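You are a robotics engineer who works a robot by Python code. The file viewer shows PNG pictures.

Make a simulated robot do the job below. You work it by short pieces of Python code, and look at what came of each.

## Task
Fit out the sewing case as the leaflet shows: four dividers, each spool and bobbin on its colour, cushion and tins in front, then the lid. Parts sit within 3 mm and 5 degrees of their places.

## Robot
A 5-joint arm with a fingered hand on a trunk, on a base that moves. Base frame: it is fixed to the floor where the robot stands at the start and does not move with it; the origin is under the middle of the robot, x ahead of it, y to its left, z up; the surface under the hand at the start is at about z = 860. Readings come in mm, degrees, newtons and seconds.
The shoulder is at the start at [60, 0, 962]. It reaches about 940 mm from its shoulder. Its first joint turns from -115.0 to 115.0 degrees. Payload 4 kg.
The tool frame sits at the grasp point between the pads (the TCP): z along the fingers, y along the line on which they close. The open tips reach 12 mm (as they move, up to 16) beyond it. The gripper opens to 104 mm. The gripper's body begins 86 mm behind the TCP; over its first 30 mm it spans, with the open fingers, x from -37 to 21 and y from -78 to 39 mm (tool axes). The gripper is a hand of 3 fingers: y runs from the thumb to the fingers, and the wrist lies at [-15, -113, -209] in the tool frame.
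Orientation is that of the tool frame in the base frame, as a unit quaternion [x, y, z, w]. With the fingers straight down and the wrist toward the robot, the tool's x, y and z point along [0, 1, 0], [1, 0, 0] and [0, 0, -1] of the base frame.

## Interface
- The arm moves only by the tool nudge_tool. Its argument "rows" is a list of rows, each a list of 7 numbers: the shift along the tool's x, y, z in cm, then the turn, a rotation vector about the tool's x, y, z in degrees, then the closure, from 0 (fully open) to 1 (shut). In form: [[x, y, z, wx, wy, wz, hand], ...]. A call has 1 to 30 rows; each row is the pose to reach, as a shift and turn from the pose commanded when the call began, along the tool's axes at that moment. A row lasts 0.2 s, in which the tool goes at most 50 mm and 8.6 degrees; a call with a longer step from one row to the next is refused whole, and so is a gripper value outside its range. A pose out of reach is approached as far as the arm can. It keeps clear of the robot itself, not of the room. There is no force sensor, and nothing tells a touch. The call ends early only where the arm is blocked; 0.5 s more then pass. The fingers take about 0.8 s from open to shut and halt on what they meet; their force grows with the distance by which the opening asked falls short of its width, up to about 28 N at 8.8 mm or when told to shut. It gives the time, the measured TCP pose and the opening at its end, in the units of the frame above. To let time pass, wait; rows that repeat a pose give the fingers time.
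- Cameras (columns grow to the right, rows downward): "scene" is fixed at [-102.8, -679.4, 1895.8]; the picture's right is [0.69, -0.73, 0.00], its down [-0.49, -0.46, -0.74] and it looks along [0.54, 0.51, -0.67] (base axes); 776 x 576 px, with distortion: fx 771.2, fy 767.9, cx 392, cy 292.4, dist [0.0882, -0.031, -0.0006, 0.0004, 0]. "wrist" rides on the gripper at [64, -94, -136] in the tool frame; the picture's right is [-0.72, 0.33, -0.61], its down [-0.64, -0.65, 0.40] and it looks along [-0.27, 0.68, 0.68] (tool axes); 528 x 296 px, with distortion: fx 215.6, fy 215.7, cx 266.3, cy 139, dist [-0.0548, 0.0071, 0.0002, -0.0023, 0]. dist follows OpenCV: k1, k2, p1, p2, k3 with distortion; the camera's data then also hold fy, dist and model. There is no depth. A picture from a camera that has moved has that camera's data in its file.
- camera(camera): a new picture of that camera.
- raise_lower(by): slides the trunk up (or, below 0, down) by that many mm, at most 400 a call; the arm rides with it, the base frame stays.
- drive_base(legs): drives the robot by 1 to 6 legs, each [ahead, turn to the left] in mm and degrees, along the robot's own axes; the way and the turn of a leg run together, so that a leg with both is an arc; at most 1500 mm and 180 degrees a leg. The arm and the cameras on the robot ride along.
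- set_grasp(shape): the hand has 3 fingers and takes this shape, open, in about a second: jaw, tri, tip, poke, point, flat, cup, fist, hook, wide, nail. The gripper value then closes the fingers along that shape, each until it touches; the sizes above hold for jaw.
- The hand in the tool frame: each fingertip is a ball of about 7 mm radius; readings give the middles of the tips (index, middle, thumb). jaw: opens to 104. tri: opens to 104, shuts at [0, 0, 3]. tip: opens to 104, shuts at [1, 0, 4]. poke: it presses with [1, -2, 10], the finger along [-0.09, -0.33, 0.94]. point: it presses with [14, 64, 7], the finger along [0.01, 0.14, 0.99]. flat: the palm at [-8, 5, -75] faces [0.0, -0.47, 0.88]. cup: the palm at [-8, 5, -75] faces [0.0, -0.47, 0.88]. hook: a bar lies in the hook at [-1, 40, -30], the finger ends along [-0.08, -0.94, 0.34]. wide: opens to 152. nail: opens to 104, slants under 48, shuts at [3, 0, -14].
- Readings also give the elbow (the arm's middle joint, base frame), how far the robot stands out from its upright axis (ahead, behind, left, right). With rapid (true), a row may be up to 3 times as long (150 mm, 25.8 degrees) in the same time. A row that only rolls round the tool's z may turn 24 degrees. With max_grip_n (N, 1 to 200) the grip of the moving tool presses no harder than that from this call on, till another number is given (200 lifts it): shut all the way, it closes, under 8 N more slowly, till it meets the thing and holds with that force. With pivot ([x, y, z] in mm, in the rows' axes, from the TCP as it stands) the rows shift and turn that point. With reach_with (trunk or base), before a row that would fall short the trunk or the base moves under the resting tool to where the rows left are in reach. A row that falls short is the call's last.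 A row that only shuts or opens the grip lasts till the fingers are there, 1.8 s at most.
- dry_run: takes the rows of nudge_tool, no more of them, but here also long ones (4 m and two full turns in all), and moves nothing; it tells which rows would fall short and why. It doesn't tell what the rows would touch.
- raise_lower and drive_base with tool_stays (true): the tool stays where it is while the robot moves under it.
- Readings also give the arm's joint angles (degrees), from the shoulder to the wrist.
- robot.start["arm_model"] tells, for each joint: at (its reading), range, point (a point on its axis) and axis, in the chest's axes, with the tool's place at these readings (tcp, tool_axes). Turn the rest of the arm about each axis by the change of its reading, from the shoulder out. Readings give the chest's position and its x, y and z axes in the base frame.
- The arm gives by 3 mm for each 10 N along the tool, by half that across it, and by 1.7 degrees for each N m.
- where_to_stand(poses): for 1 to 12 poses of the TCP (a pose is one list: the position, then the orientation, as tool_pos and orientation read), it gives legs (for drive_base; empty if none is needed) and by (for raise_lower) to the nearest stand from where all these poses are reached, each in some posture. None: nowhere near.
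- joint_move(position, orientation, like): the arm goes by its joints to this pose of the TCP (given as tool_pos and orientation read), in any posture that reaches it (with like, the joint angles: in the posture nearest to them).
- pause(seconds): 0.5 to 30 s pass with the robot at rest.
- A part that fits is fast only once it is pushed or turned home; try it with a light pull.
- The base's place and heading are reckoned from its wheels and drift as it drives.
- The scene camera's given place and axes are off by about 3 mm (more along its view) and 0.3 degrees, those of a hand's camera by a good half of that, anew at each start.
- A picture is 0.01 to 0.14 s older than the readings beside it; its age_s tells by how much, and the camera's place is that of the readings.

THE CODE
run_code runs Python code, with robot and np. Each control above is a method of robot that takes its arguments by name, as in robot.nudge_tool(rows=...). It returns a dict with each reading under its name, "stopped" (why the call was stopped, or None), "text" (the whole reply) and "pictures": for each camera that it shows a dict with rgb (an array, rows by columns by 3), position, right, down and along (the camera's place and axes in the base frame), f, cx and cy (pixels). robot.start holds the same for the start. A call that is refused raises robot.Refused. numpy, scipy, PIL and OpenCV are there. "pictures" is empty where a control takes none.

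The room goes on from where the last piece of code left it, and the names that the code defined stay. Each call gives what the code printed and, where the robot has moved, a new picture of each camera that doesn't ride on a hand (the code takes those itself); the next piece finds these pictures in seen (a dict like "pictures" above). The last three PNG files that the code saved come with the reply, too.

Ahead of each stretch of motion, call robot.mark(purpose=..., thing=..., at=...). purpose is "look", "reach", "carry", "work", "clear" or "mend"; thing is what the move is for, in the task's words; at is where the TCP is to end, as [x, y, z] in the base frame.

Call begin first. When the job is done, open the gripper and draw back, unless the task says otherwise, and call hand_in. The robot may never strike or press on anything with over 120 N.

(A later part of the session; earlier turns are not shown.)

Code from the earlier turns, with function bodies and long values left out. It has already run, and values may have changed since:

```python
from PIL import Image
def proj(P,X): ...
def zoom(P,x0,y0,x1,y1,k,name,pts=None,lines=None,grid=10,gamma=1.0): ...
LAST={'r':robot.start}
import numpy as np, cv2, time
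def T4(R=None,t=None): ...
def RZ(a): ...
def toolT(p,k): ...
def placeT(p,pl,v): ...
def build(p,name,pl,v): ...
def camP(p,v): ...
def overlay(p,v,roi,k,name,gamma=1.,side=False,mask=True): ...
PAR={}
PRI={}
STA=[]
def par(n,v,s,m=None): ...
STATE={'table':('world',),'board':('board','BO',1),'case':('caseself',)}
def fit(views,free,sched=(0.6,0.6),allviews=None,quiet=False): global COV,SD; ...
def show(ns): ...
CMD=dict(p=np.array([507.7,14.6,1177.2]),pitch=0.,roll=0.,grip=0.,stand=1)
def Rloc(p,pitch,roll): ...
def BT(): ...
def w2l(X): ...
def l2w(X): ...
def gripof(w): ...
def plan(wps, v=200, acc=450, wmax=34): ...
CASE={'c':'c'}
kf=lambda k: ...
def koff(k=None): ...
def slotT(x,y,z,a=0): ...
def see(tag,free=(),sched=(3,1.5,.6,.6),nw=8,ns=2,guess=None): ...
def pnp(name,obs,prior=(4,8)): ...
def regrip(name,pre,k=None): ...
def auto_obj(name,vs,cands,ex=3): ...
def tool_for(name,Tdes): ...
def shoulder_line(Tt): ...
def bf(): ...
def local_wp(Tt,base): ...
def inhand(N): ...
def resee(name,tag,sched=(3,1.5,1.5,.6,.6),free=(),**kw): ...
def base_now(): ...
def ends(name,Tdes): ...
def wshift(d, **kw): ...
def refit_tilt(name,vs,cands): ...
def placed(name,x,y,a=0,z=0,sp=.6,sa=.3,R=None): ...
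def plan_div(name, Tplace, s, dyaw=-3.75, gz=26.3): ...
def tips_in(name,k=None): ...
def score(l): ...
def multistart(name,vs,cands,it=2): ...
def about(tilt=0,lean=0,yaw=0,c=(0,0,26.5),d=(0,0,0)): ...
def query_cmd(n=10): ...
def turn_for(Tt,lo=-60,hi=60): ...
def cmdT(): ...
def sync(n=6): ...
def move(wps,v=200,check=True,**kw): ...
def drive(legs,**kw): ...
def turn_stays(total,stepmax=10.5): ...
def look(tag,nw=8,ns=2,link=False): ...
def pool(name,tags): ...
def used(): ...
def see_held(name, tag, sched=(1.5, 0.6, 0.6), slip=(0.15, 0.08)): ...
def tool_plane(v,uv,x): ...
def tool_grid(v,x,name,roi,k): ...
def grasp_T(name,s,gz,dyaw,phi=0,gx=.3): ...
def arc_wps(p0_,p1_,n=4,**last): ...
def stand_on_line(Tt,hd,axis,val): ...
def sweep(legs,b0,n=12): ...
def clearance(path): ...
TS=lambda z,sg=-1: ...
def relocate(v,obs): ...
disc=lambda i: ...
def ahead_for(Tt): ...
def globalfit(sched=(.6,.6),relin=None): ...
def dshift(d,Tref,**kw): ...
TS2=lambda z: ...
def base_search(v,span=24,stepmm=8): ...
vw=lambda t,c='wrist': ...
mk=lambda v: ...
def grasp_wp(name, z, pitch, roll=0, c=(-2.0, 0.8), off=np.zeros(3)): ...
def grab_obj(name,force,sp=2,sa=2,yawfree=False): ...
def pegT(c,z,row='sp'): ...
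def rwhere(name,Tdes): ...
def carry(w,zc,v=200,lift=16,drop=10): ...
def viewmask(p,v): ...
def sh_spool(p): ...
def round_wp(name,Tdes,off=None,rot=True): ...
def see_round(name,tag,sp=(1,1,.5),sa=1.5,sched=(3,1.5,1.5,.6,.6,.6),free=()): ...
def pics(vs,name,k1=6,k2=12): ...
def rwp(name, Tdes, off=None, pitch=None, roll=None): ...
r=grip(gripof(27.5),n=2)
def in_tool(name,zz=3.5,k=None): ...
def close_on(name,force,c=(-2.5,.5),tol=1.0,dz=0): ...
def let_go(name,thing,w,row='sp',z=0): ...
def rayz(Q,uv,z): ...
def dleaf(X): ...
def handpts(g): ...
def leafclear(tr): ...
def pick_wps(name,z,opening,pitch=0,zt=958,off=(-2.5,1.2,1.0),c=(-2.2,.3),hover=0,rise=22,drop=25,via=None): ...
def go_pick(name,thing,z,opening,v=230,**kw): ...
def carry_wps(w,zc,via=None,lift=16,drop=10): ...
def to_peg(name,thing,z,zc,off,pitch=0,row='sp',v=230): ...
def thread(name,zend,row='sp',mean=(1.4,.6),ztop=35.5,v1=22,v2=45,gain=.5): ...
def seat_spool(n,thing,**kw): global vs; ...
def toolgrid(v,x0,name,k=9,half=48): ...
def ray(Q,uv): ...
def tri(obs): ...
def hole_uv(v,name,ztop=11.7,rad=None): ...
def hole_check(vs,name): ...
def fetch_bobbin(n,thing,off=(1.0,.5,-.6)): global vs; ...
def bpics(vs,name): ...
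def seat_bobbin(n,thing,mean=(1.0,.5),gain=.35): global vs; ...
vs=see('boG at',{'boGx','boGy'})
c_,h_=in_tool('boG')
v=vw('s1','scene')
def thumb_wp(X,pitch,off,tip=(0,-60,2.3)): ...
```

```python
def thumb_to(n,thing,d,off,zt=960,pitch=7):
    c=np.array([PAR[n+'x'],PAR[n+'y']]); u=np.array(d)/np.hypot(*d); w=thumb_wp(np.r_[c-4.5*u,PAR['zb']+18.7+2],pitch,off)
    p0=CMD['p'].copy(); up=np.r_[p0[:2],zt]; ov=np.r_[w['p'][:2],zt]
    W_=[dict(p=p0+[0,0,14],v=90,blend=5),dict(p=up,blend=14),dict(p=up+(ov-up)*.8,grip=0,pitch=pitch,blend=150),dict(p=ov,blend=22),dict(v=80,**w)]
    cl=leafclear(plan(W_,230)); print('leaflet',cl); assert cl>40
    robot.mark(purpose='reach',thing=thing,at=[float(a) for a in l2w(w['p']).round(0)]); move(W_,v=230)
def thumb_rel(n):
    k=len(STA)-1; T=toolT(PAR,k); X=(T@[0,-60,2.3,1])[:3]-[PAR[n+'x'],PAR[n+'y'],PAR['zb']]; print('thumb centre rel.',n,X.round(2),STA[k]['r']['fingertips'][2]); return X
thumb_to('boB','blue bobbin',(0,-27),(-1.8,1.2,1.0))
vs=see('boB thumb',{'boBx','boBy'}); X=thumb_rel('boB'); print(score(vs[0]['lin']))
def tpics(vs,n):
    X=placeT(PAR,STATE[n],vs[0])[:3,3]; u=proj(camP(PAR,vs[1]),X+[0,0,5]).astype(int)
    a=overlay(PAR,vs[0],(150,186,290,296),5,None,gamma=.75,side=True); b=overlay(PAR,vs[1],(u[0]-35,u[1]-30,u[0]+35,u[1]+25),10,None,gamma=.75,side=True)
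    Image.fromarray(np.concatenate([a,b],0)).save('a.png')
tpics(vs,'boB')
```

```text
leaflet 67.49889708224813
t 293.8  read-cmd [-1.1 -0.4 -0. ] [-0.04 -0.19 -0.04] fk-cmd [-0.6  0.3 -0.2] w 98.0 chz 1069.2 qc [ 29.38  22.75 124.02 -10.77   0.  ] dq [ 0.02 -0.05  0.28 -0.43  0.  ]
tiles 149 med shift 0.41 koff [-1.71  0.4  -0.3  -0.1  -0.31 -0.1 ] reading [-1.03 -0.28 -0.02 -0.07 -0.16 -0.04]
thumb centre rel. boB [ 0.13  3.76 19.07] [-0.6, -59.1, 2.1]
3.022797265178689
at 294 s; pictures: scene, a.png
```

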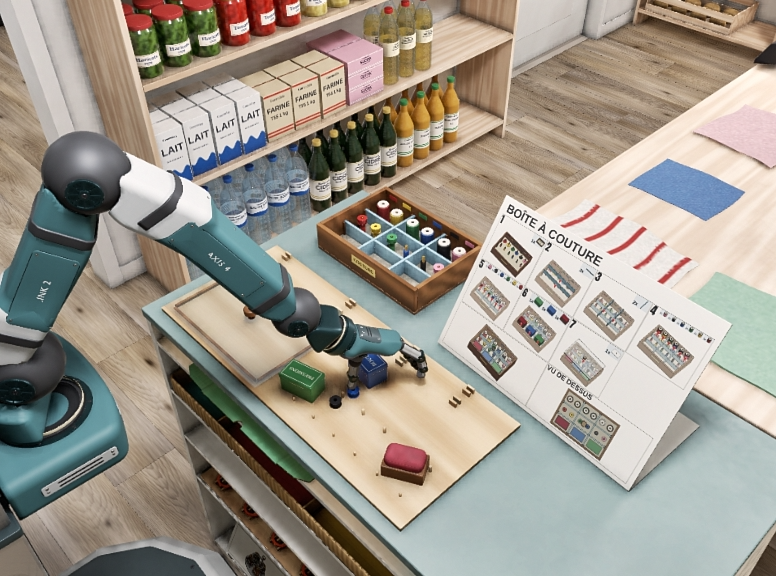

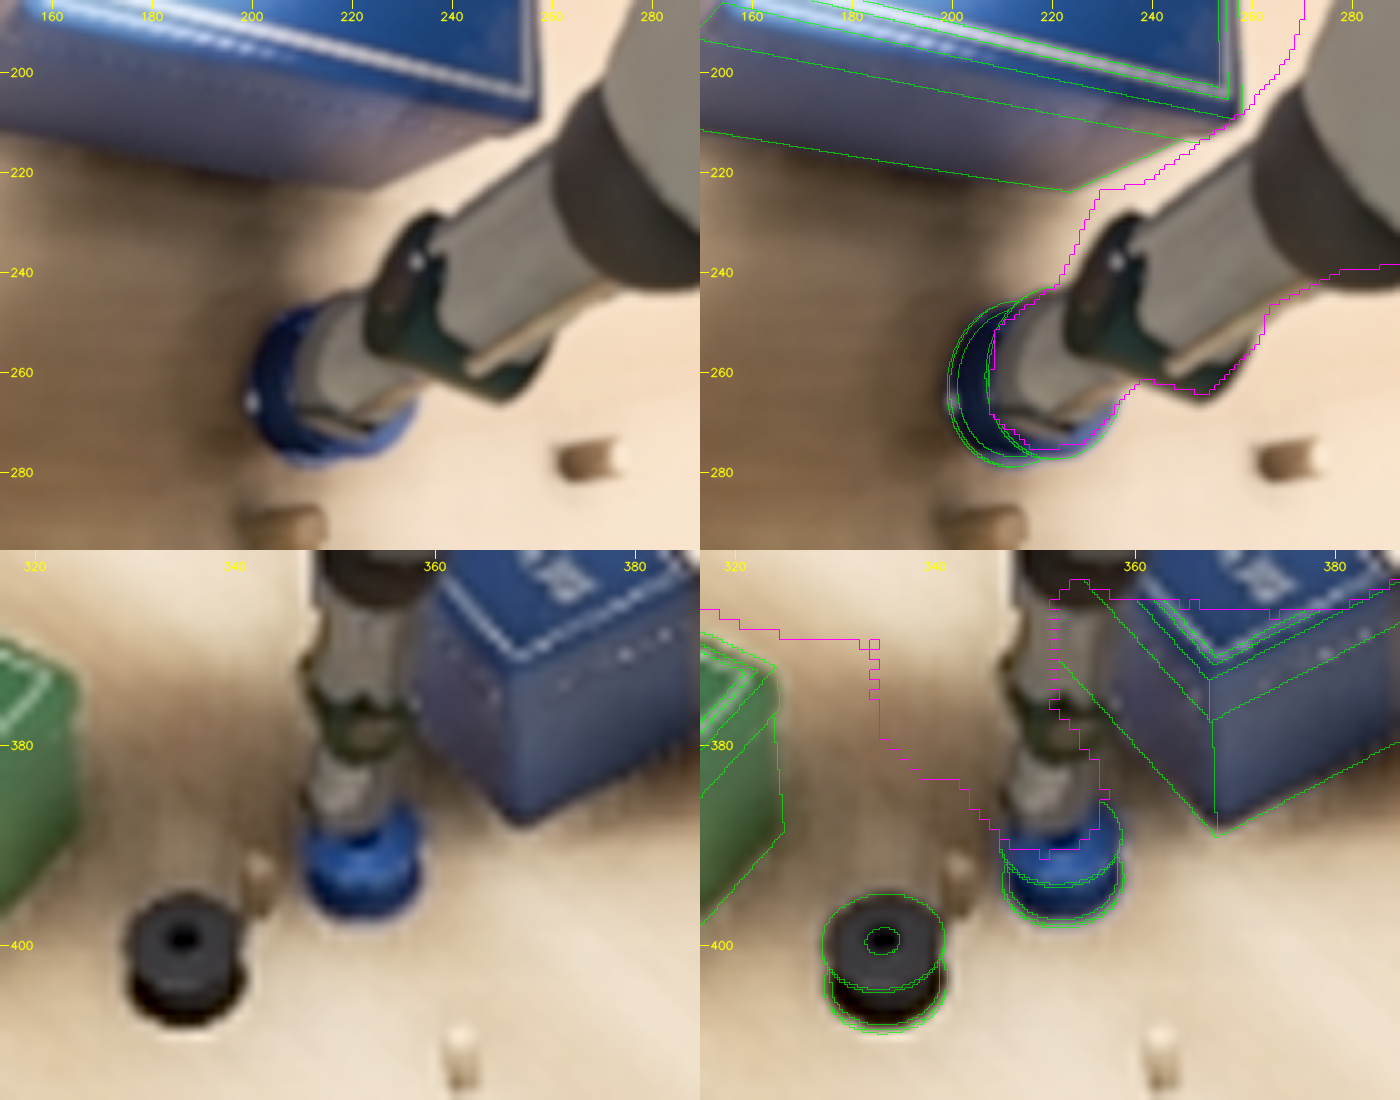

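```python
def wd(d): return BT()[:3,:3].T@np.array(d,float)
def slide(n,thing,d,X,depth=2.2):
    u=np.array(d)/np.hypot(*d); c0=-4.5*u-X[:2]; dz=18.7-depth-X[2]; p=CMD['p']
    robot.mark(purpose='work',thing=thing,at=[float(a) for a in l2w(p+wd([d[0],d[1],dz])).round(0)])
    move([dict(p=p+wd([c0[0],c0[1],dz]),v=15,blend=.5),dict(p=p+wd([c0[0]+d[0],c0[1]+d[1],dz]),v=35)])
    pre='m'+n
    par(pre+'x',PAR[n+'x']+d[0],4); par(pre+'y',PAR[n+'y']+d[1],4); STATE[n]=('board',pre,False); return pre
print(STATE['boB'])
pre=slide('boB','blue bobbin',(0,-27),X)
vs=see('boB slid',{pre+'x',pre+'y'},(3,3,1.5,.6,.6)); show([pre+'x',pre+'y']); thumb_rel(pre); print(score(vs[0]['lin'])); tpics(vs,'boB')
```

```text
('board', 'boB', 0)
t 295.3  read-cmd [-0.4 -0.1  0.7] [0.16 0.07 0.03] fk-cmd [-0.8  0.1  0.2] w 97.6 chz 1069.2 qc [ 31.66  24.79 121.09  -9.88  -0.  ] dq [ 0.04 -0.09  0.01  0.28  0.  ]
tiles 148 med shift 0.60 koff [-2.31  0.29  0.19  0.08 -0.03 -0.1 ] reading [-0.74 -0.18  1.01  0.1   0.18  0.07]
mboBx 484.27(0.17), mboBy -58.79(0.42)
thumb centre rel. mboB [-0.47  2.26 17.35] [1.3, -59.9, 1.5]
3.165125987593787
at 298 s; pictures: scene, a.png
```

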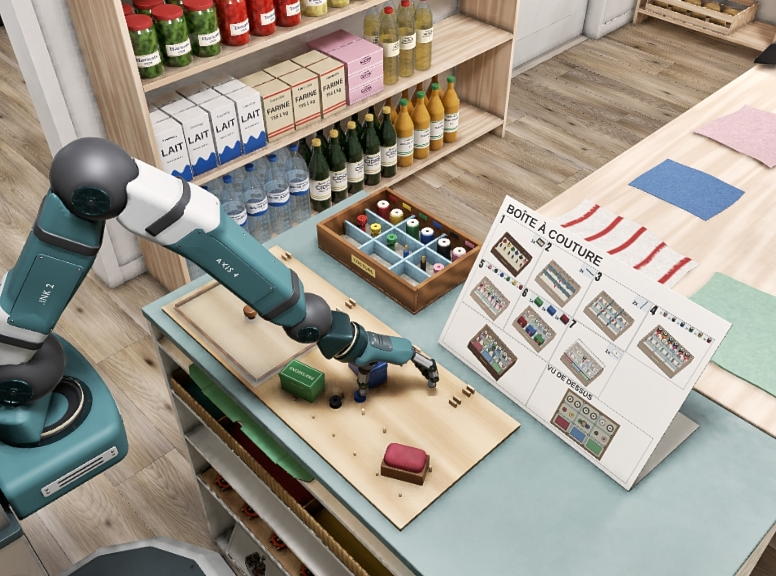

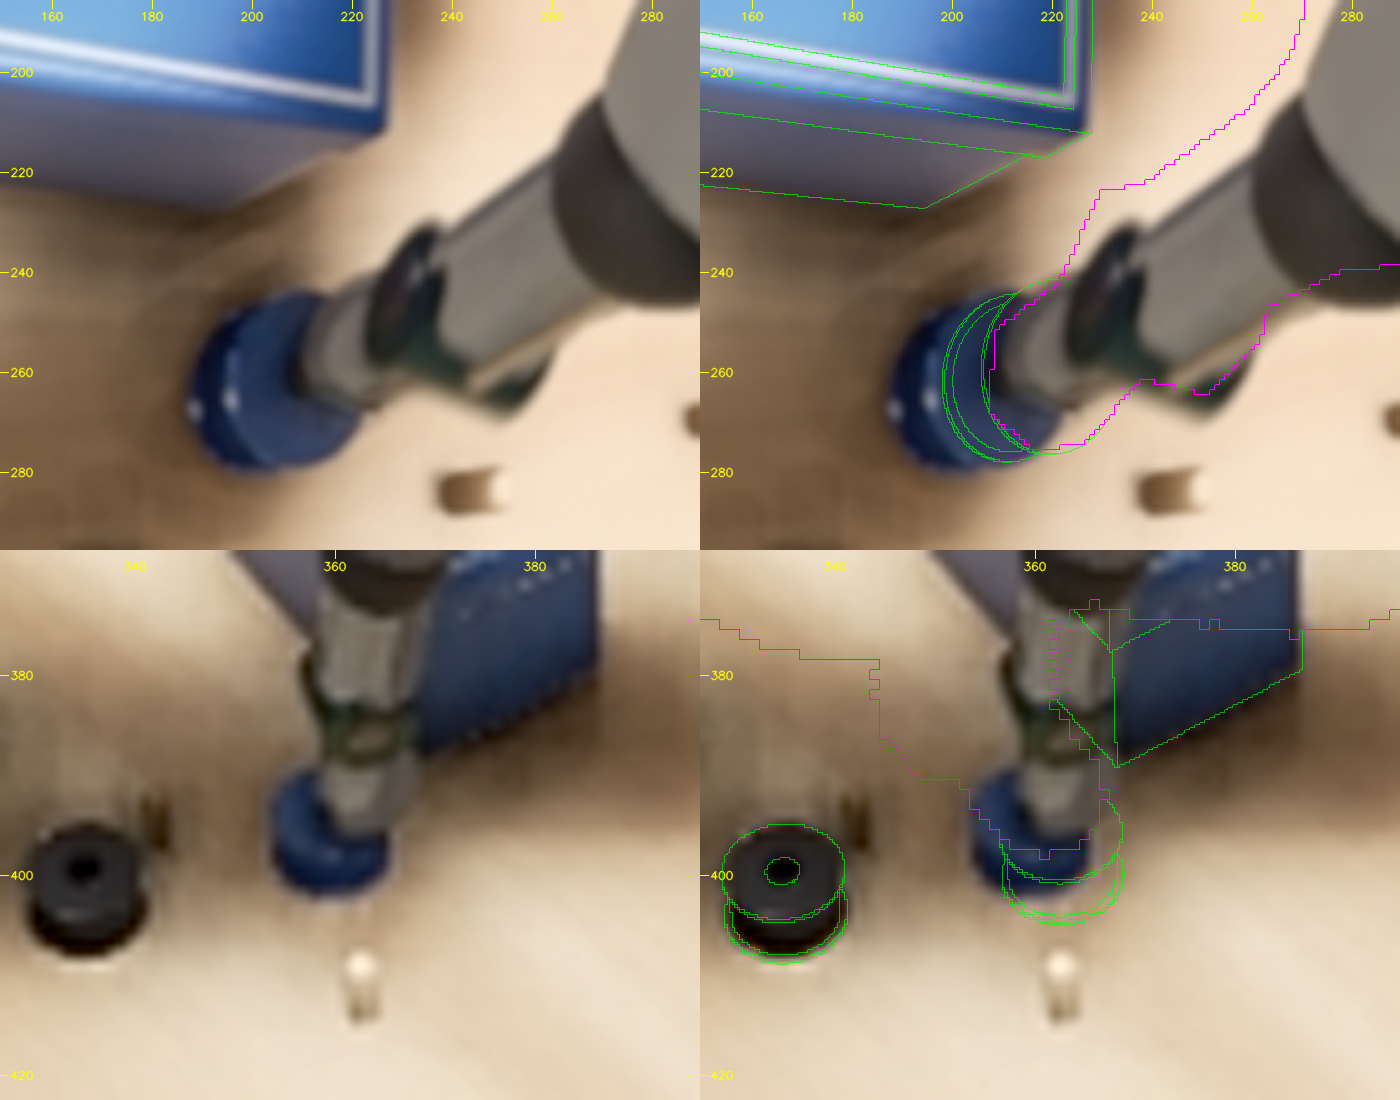

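```python
PAR[pre+'x']=483; PAR[pre+'y']=-51; PRI[pre+'x']=(483,4); PRI[pre+'y']=(-51,4)
fit(vs,kf(vs[0]['k'])|{pre+'x',pre+'y'},(3,3,1.5,.6,.6),quiet=True); show([pre+'x',pre+'y']); X=thumb_rel(pre); print(score(vs[0]['lin']),koff().round(2)); tpics(vs,'boB')
def room(c,pts):
    sh=l2w([60,0,0])[:2]; u=(c-sh)/np.linalg.norm(c-sh); l=np.array([-u[1],u[0]])
    return {k:np.round([(p-c)@u,(p-c)@l],1).tolist() for k,p in pts.items()}
cor=lambda n,sx,sy:np.array([PAR[n+'x'],PAR[n+'y']])+RZ(PAR[n+'a'])[:2,:2]@[sx*20.5,sy*33.6]
OB=dict(TBa=cor('TB',-1,-1),TBb=cor('TB',1,-1),TGa=cor('TG',-1,-1),TGb=cor('TG',1,-1),pin1=np.array([466.8,-26.6]),pin2=np.array([464,-78.5]),pin3=np.array([402,-22.8]),pin4=np.array([398.9,-74.4]),boK=np.array([PAR['boKx'],PAR['boKy']]))
print(room(np.array([PAR[pre+'x'],PAR[pre+'y']]),OB))
```

```text
mboBx 484.40(0.11), mboBy -50.84(0.24)
thumb centre rel. mboB [-0.66 -5.63 17.37] [1.3, -59.9, 1.5]
3.1100106213952206 [-2.38  0.34  0.24  0.07 -0.05 -0.11]
{'TBa': [17.7, 14.3], 'TBb': [55.4, 30.2], 'TGa': [-81.9, 3.4], 'TGb': [-53.7, 33.1], 'pin1': [-28.3, 9.8], 'pin2': [-0.9, -34.4], 'pin3': [-83.6, -24.2], 'pin4': [-56.6, -68.3], 'boK': [-43.0, -4.8]}
at 298 s; pictures: a.png
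```

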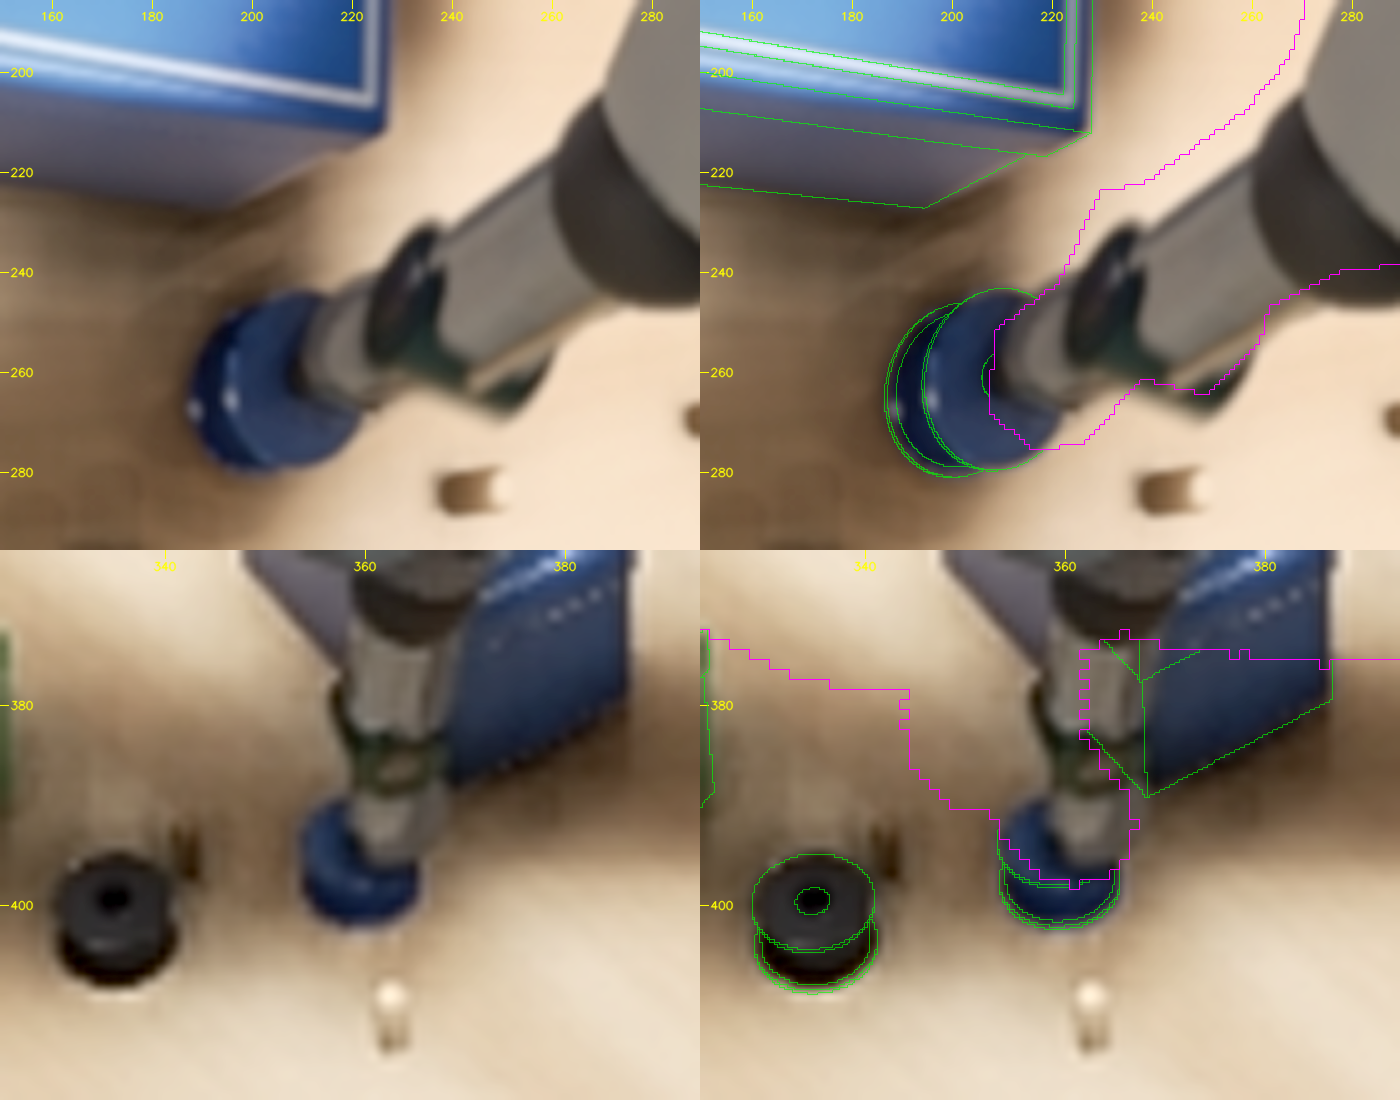

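```python
def thumb_now():
    return (toolT(PAR,len(STA)-1)@[0,-60,2.3,1])[:3]-[0,0,PAR['zb']]
c=np.array([PAR[pre+'x'],PAR[pre+'y']]); u=np.array([-.3,-.954]); t0=thumb_now(); p=CMD['p'].copy()
rel=lambda xy,z:p+wd(np.r_[xy,z]-t0)
s=c-20*u; e=c+(10.5-16.8)*u
robot.mark(purpose='work',thing='blue bobbin',at=[float(a) for a in l2w(rel(e,9.3)).round(0)])
move([dict(p=rel(t0[:2],23),v=50,blend=2),dict(p=rel(s,23),v=80,blend=4),dict(p=rel(s,9.3),v=55,blend=1.5),dict(p=rel(e,9.3),v=28)])
pre='m2boB'; par(pre+'x',c[0]+10*u[0],4); par(pre+'y',c[1]+10*u[1],4); STATE['boB']=('board',pre,0)
vs=see('boB pushed',{pre+'x',pre+'y'},(3,3,1.5,.6,.6)); show([pre+'x',pre+'y']); thumb_rel(pre); print(score(vs[0]['lin'])); tpics(vs,'boB')
print(room(np.array([PAR[pre+'x'],PAR[pre+'y']]),OB))
```

```text
t 300.8  read-cmd [-1.   0.9  0.6] [0.02 0.19 0.15] fk-cmd [-1.5  1.  -0.1] w 103.5 chz 1069.1 qc [ 30.51  25.37 122.08 -11.45  -0.  ] dq [-0.01 -0.17  0.22  0.15 -0.2 ]
tiles 150 med shift 0.45 koff [-2.14  0.57  0.05 -0.04 -0.02  0.02] reading [-1.61  0.53  0.74 -0.04  0.19  0.09]
m2boBx 480.57(0.14), m2boBy -61.39(0.17)
thumb centre rel. m2boB [ 5.19 15.68  9.07] [0.4, -59.5, 1.7]
3.183750389069225
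{'TBa': [14.2, 25.4], 'TBb': [51.6, 42.2], 'TGa': [-85.1, 12.3], 'TGb': [-57.6, 42.7], 'pin1': [-31.7, 19.9], 'pin2': [-3.3, -23.6], 'pin3': [-86.2, -15.3], 'pin4': [-58.2, -58.8], 'boK': [-46.1, 5.0]}
at 301 s; pictures: scene, a.png
```

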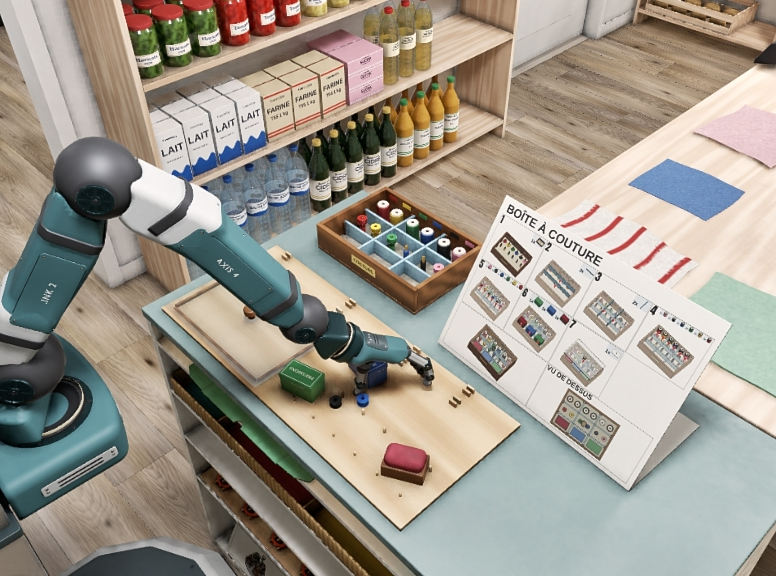

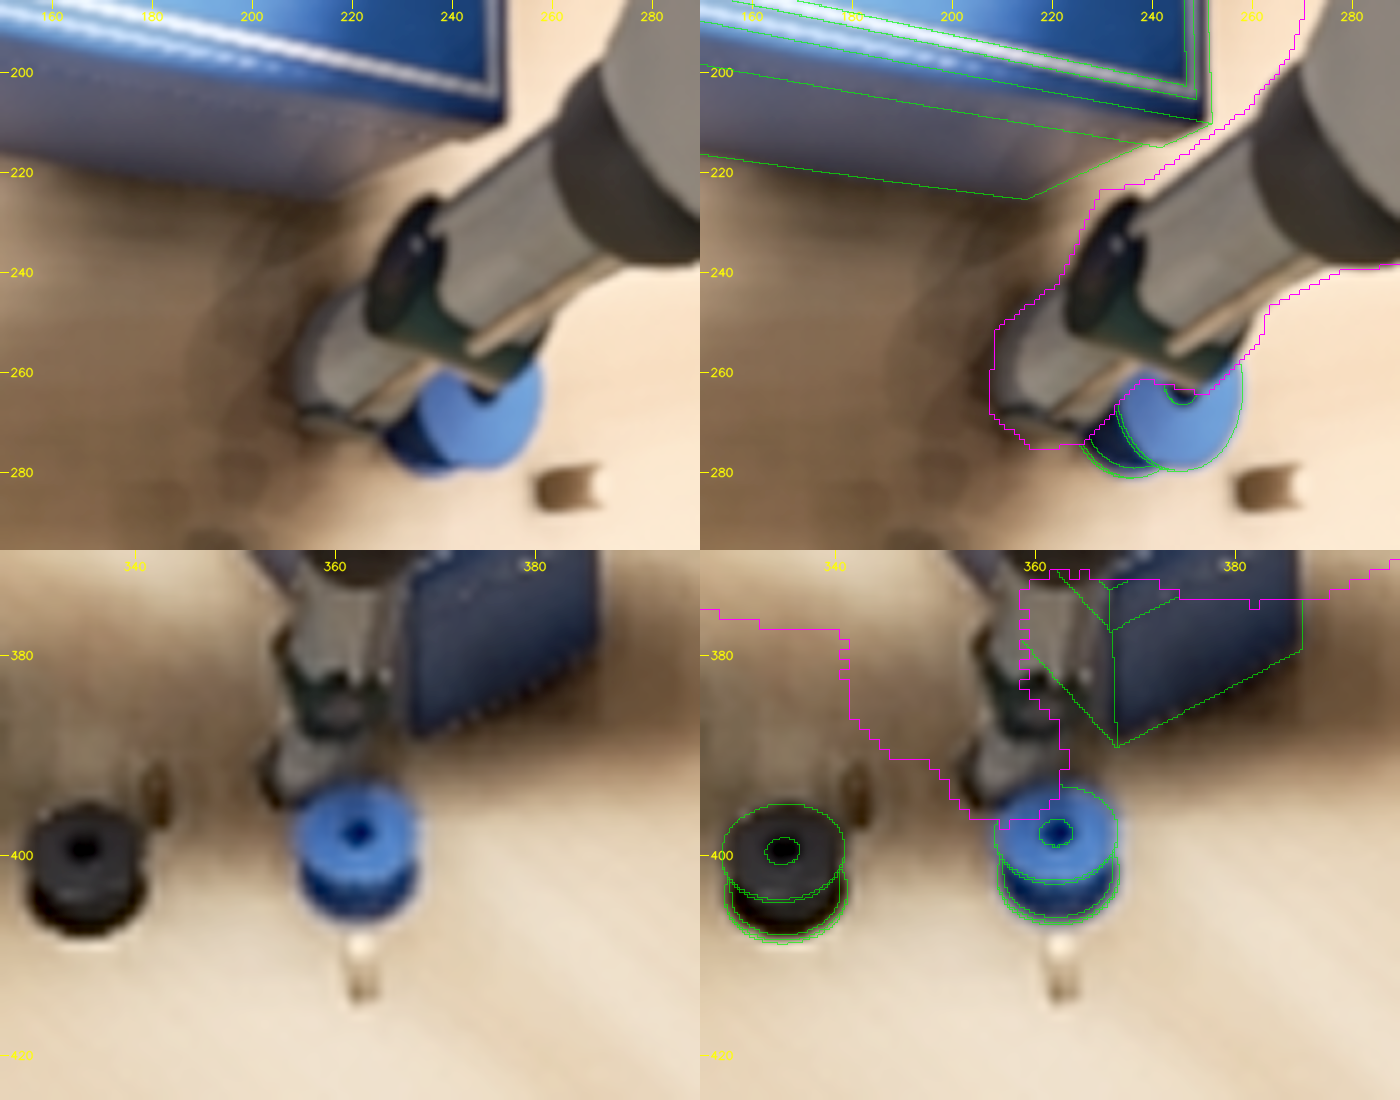

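```python
c=np.array([PAR['boKx'],PAR['boKy']]); u=np.array([-.58,-.815]); t0=thumb_now(); p=CMD['p'].copy()
s=c-20.3*u; e=c+(13.5-16.6)*u
# the hand's yaw changes a little on the way: place the thumb by its own kinematics
off=koff()[:3]
tw=lambda xy,z,**k:dict(thumb_wp(np.r_[xy,PAR['zb']+z],7,off),**k)
robot.mark(purpose='work',thing='black bobbin',at=[float(a) for a in l2w(tw(e,9.3)['p']).round(0)])
b=t0[:2]+[.6,2.0]
move([tw(b,11,v=40,blend=1),tw(b,25,v=70,blend=4),tw(s,25,v=120,blend=5),tw(s,9.3,v=55,blend=1.5),tw(e,9.3,v=30)])
preK='mboK'; par(preK+'x',c[0]+13.5*u[0],4); par(preK+'y',c[1]+13.5*u[1],4); STATE['boK']=('board',preK,0)
vs=see('boK pushed',{preK+'x',preK+'y',pre+'x',pre+'y'},(3,3,1.5,.6,.6)); show([preK+'x',preK+'y',pre+'x',pre+'y']); thumb_rel(preK); print(score(vs[0]['lin'])); tpics(vs,'boK')
OB['boK']=np.array([PAR[preK+'x'],PAR[preK+'y']]); OB['boB']=np.array([PAR[pre+'x'],PAR[pre+'y']])
print(room(OB['boK'],OB)); print(room(OB['boB'],OB))
```

```text
t 303.2  read-cmd [-1.6 -0.7  0.9] [-0.12  0.04  0.01] fk-cmd [-1.5 -0.2 -0.8] w 103.4 chz 1069.1 qc [ 31.5   20.81 130.16 -14.97  -0.  ] dq [ 0.1  -0.01  0.24 -0.23 -0.2 ]
tiles 168 med shift 0.54 koff [-2.7  -0.24 -0.81  0.14  0.18  0.12] reading [-1.83 -0.55 -0.03 -0.13  0.09  0.01]
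mboKx 438.13(0.09), mboKy -42.74(0.08), m2boBx 480.52(0.10), m2boBy -61.55(0.12)
thumb centre rel. mboK [ 9.27 14.26  8.68] [0.4, -59.5, 1.7]
3.4447160504394696
{'TBa': [58.6, 36.8], 'TBb': [95.6, 54.5], 'TGa': [-40.4, 21.4], 'TGb': [-13.5, 52.4], 'pin1': [12.9, 30.3], 'pin2': [42.3, -12.6], 'pin3': [-40.8, -6.2], 'pin4': [-11.8, -49.0], 'boK': [0.0, 0.0], 'boB': [45.1, 10.9]}
{'TBa': [14.1, 25.6], 'TBb': [51.5, 42.4], 'TGa': [-85.2, 12.4], 'TGb': [-57.6, 42.8], 'pin1': [-31.7, 20.1], 'pin2': [-3.3, -23.4], 'pin3': [-86.2, -15.2], 'pin4': [-58.2, -58.6], 'boK': [-45.3, -9.9], 'boB': [0.0, 0.0]}
at 303 s; pictures: scene, a.png
```

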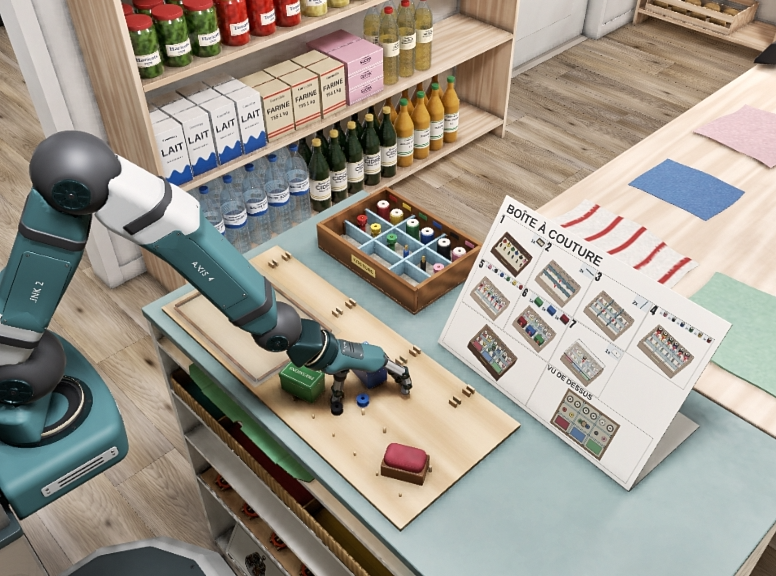

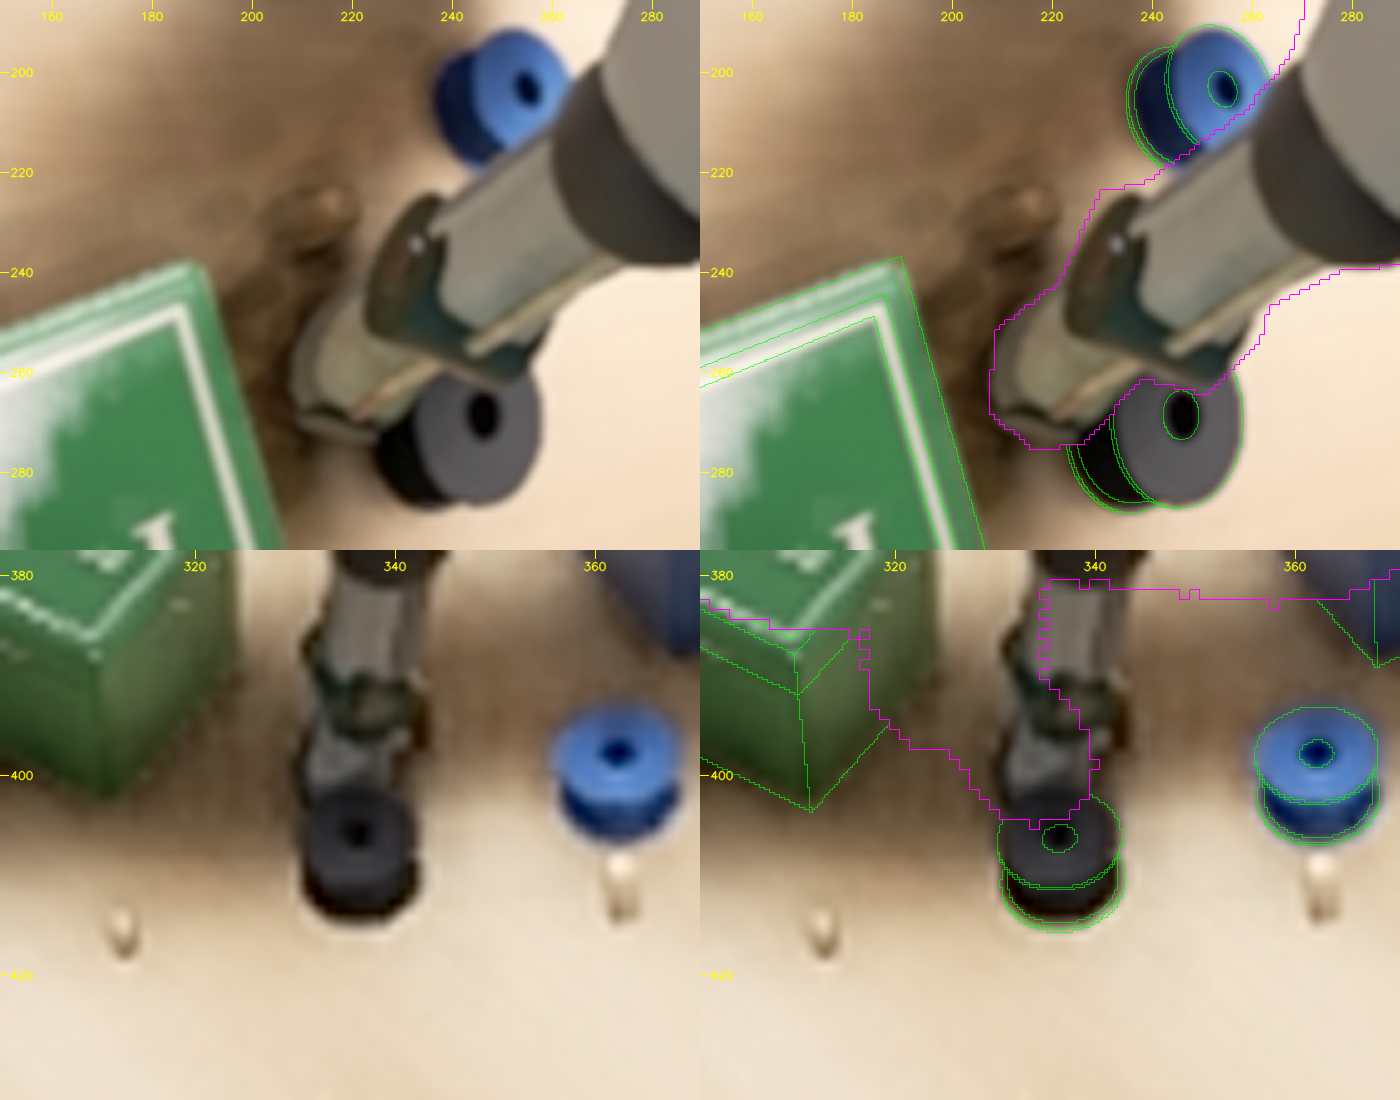

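```python
w=grasp_wp(pre,8.9,0,c=(-2.3,-.2),off=np.array([-2.0,.8,.6])); p=CMD['p'].copy()
robot.mark(purpose='reach',thing='blue bobbin',at=[float(a) for a in l2w(w['p']).round(0)])
move([dict(p=p+wd([1.1,1.6,2]),v=40,blend=1),dict(p=p+wd([1.1,1.6,18]),v=70,blend=3),dict(p=w['p']+[0,0,18],pitch=0,grip=gripof(31),v=55,blend=2),dict(v=40,**w)])
vs=see('boB at',{pre+'x',pre+'y'}); c_,h_=in_tool('boB'); show([pre+'x',pre+'y']); print(score(vs[0]['lin'])); bpics(vs,'boB')
```

```text
t 305.6  read-cmd [-0.7  0.6  0.7] [-0.1  -0.06  0.  ] fk-cmd [-1.7  0.6  0.9] w 30.0 chz 1069.1 qc [ 32.15  20.85 127.83  -5.67   0.  ] dq [ 0.05 -0.35  0.47 -0.33 -0.1 ]
tiles 177 med shift 0.57 koff [-2.92  0.6   1.26 -0.02  0.07 -0.05] reading [-1.62  0.55  1.12 -0.15 -0.14  0.01]
boB axis at tips (tool x,y) [-1.73  0.53] height of tips on it 9.6 dir [-0.05 -0.05]
m2boBx 480.50(0.09), m2boBy -61.65(0.10)
3.3403549790207867
at 306 s; pictures: scene, a.png
```

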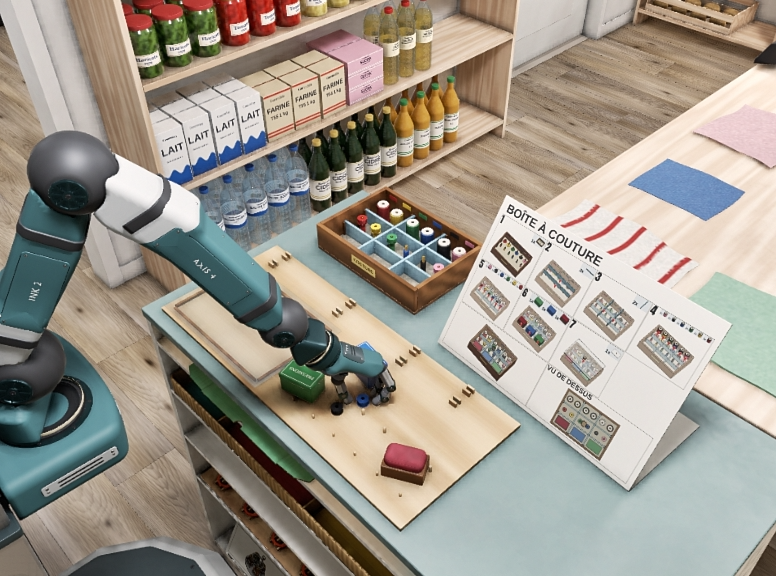

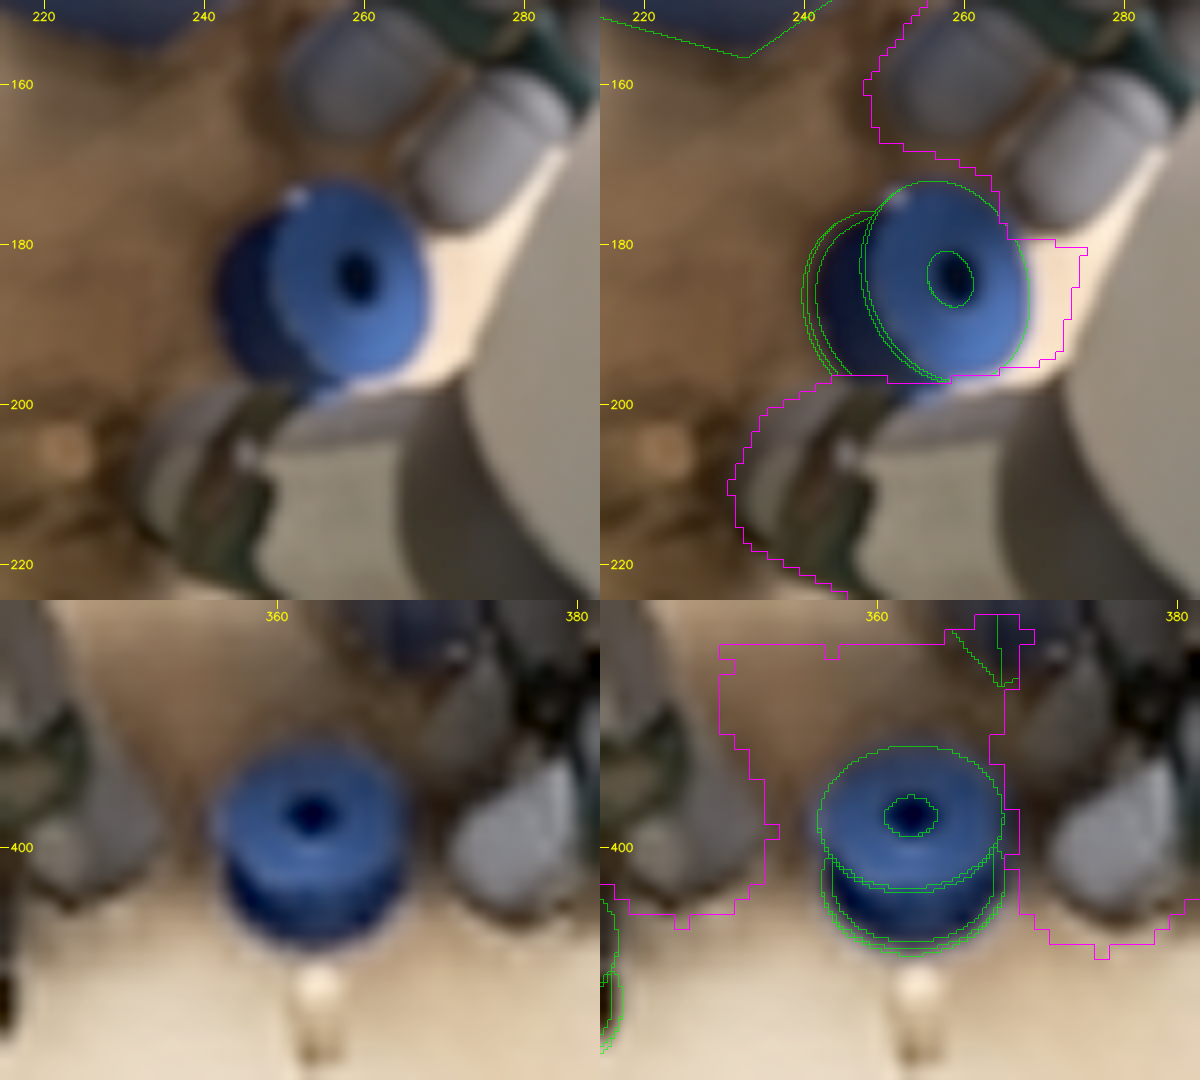

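```python
def fetch_bobbin(n,thing,off=(1.0,.5,-.6)):
    global vs
    c_,h_=in_tool(n)
    gf=close_on(n,6,c=(-2.3,-.2),dz=float(np.clip(h_-8.5,-1.5,2.5)),tol=1.0)
    vs=see(n+' grip',gf); c_,h_=in_tool(n); print(score(vs[0]['lin']))
    assert 8<LAST['r']['width']<17 and abs(c_[0]+2.3)<2.5 and score(vs[0]['lin'])<3.55
    to_peg(n,thing,44.5,952,off,row='bo')
    vs=see_round(n,n+' over',sa=2); rwhere(n,pegT(n[2],0,'bo')); in_tool(n); hole_check(vs,n); bpics(vs,n)
fetch_bobbin('boB','blue bobbin',off=(1.1,.7,-.6))
```

```text
boB axis at tips (tool x,y) [-1.73  0.53] height of tips on it 9.6 dir [-0.05 -0.05]
boB axis at tips (tool x,y) [-1.73  0.53] height of tips on it 9.6 dir [-0.05 -0.05]
t 307.3  read-cmd [-0.8 -0.1  1.7] [ 0.06  0.19 -0.07] fk-cmd [-2.9  0.7  2.3] w 6.1 chz 1070.1 qc [ 32.08  21.23 127.7   -5.94   0.  ] dq [ 0.12 -0.63  0.4   0.44  0.  ]
[[5.8, 6.9, 3.6], [-13.1, 7.2, 4.3], [-0.2, -20.1, 3.9]]
tiles 181 med shift 0.86 koff [-3.62  0.72  2.28  0.03  0.31 -0.24] reading [-2.22  0.14  2.39  0.07  0.13 -0.09]
boB axis at tips (tool x,y) [-1.77 -1.06] height of tips on it 9.0 dir [ 0.03 -0.28]
3.5783730647943717
Traceback (most recent call last):
  File "code145", line 9, in <module>
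    fetch_bobbin('boB','blue bobbin',off=(1.1,.7,-.6))
    ~~~~~~~~~~~~^^^^^^^^^^^^^^^^^^^^^^^^^^^^^^^^^^^^^^
  File "code145", line 6, in fetch_bobbin
    assert 8<LAST['r']['width']<17 and abs(c_[0]+2.3)<2.5 and score(vs[0]['lin'])<3.55
           ^^^^^^^^^^^^^^^^^^^^^^^^^^^^^^^^^^^^^^^^^^^^^^^^^^^^^^^^^^^^^^^^^^^^^^^^^^^
AssertionError
at 307 s; pictures: scene
```

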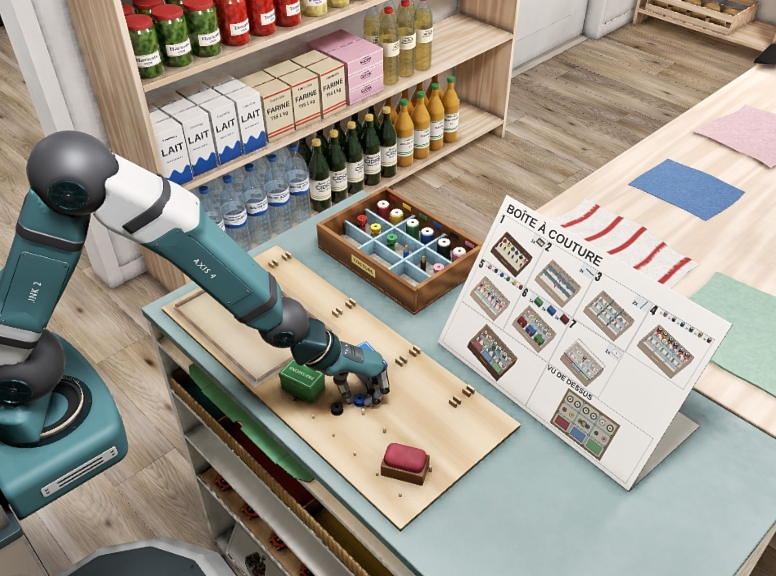

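```python
bpics(vs,'boB')
Image.fromarray(np.concatenate([zoom(vw('boB at')['P'],215,150,300,230,9,None,gamma=.7),zoom(vs[0]['P'],215,150,300,230,9,None,gamma=.7)],1)).save('b.png')
r=robot.camera(camera='wrist'); print(r['width'],r['fingertips'],r['clock'])
```

```text
Traceback (most recent call last):
  File "code146", line 3, in <module>
    r=robot.camera(camera='wrist'); print(r['width'],r['fingertips'],r['clock'])
                                          ~^^^^^^^^^
KeyError: 'width'
at 307 s; pictures: a.png, b.png
```

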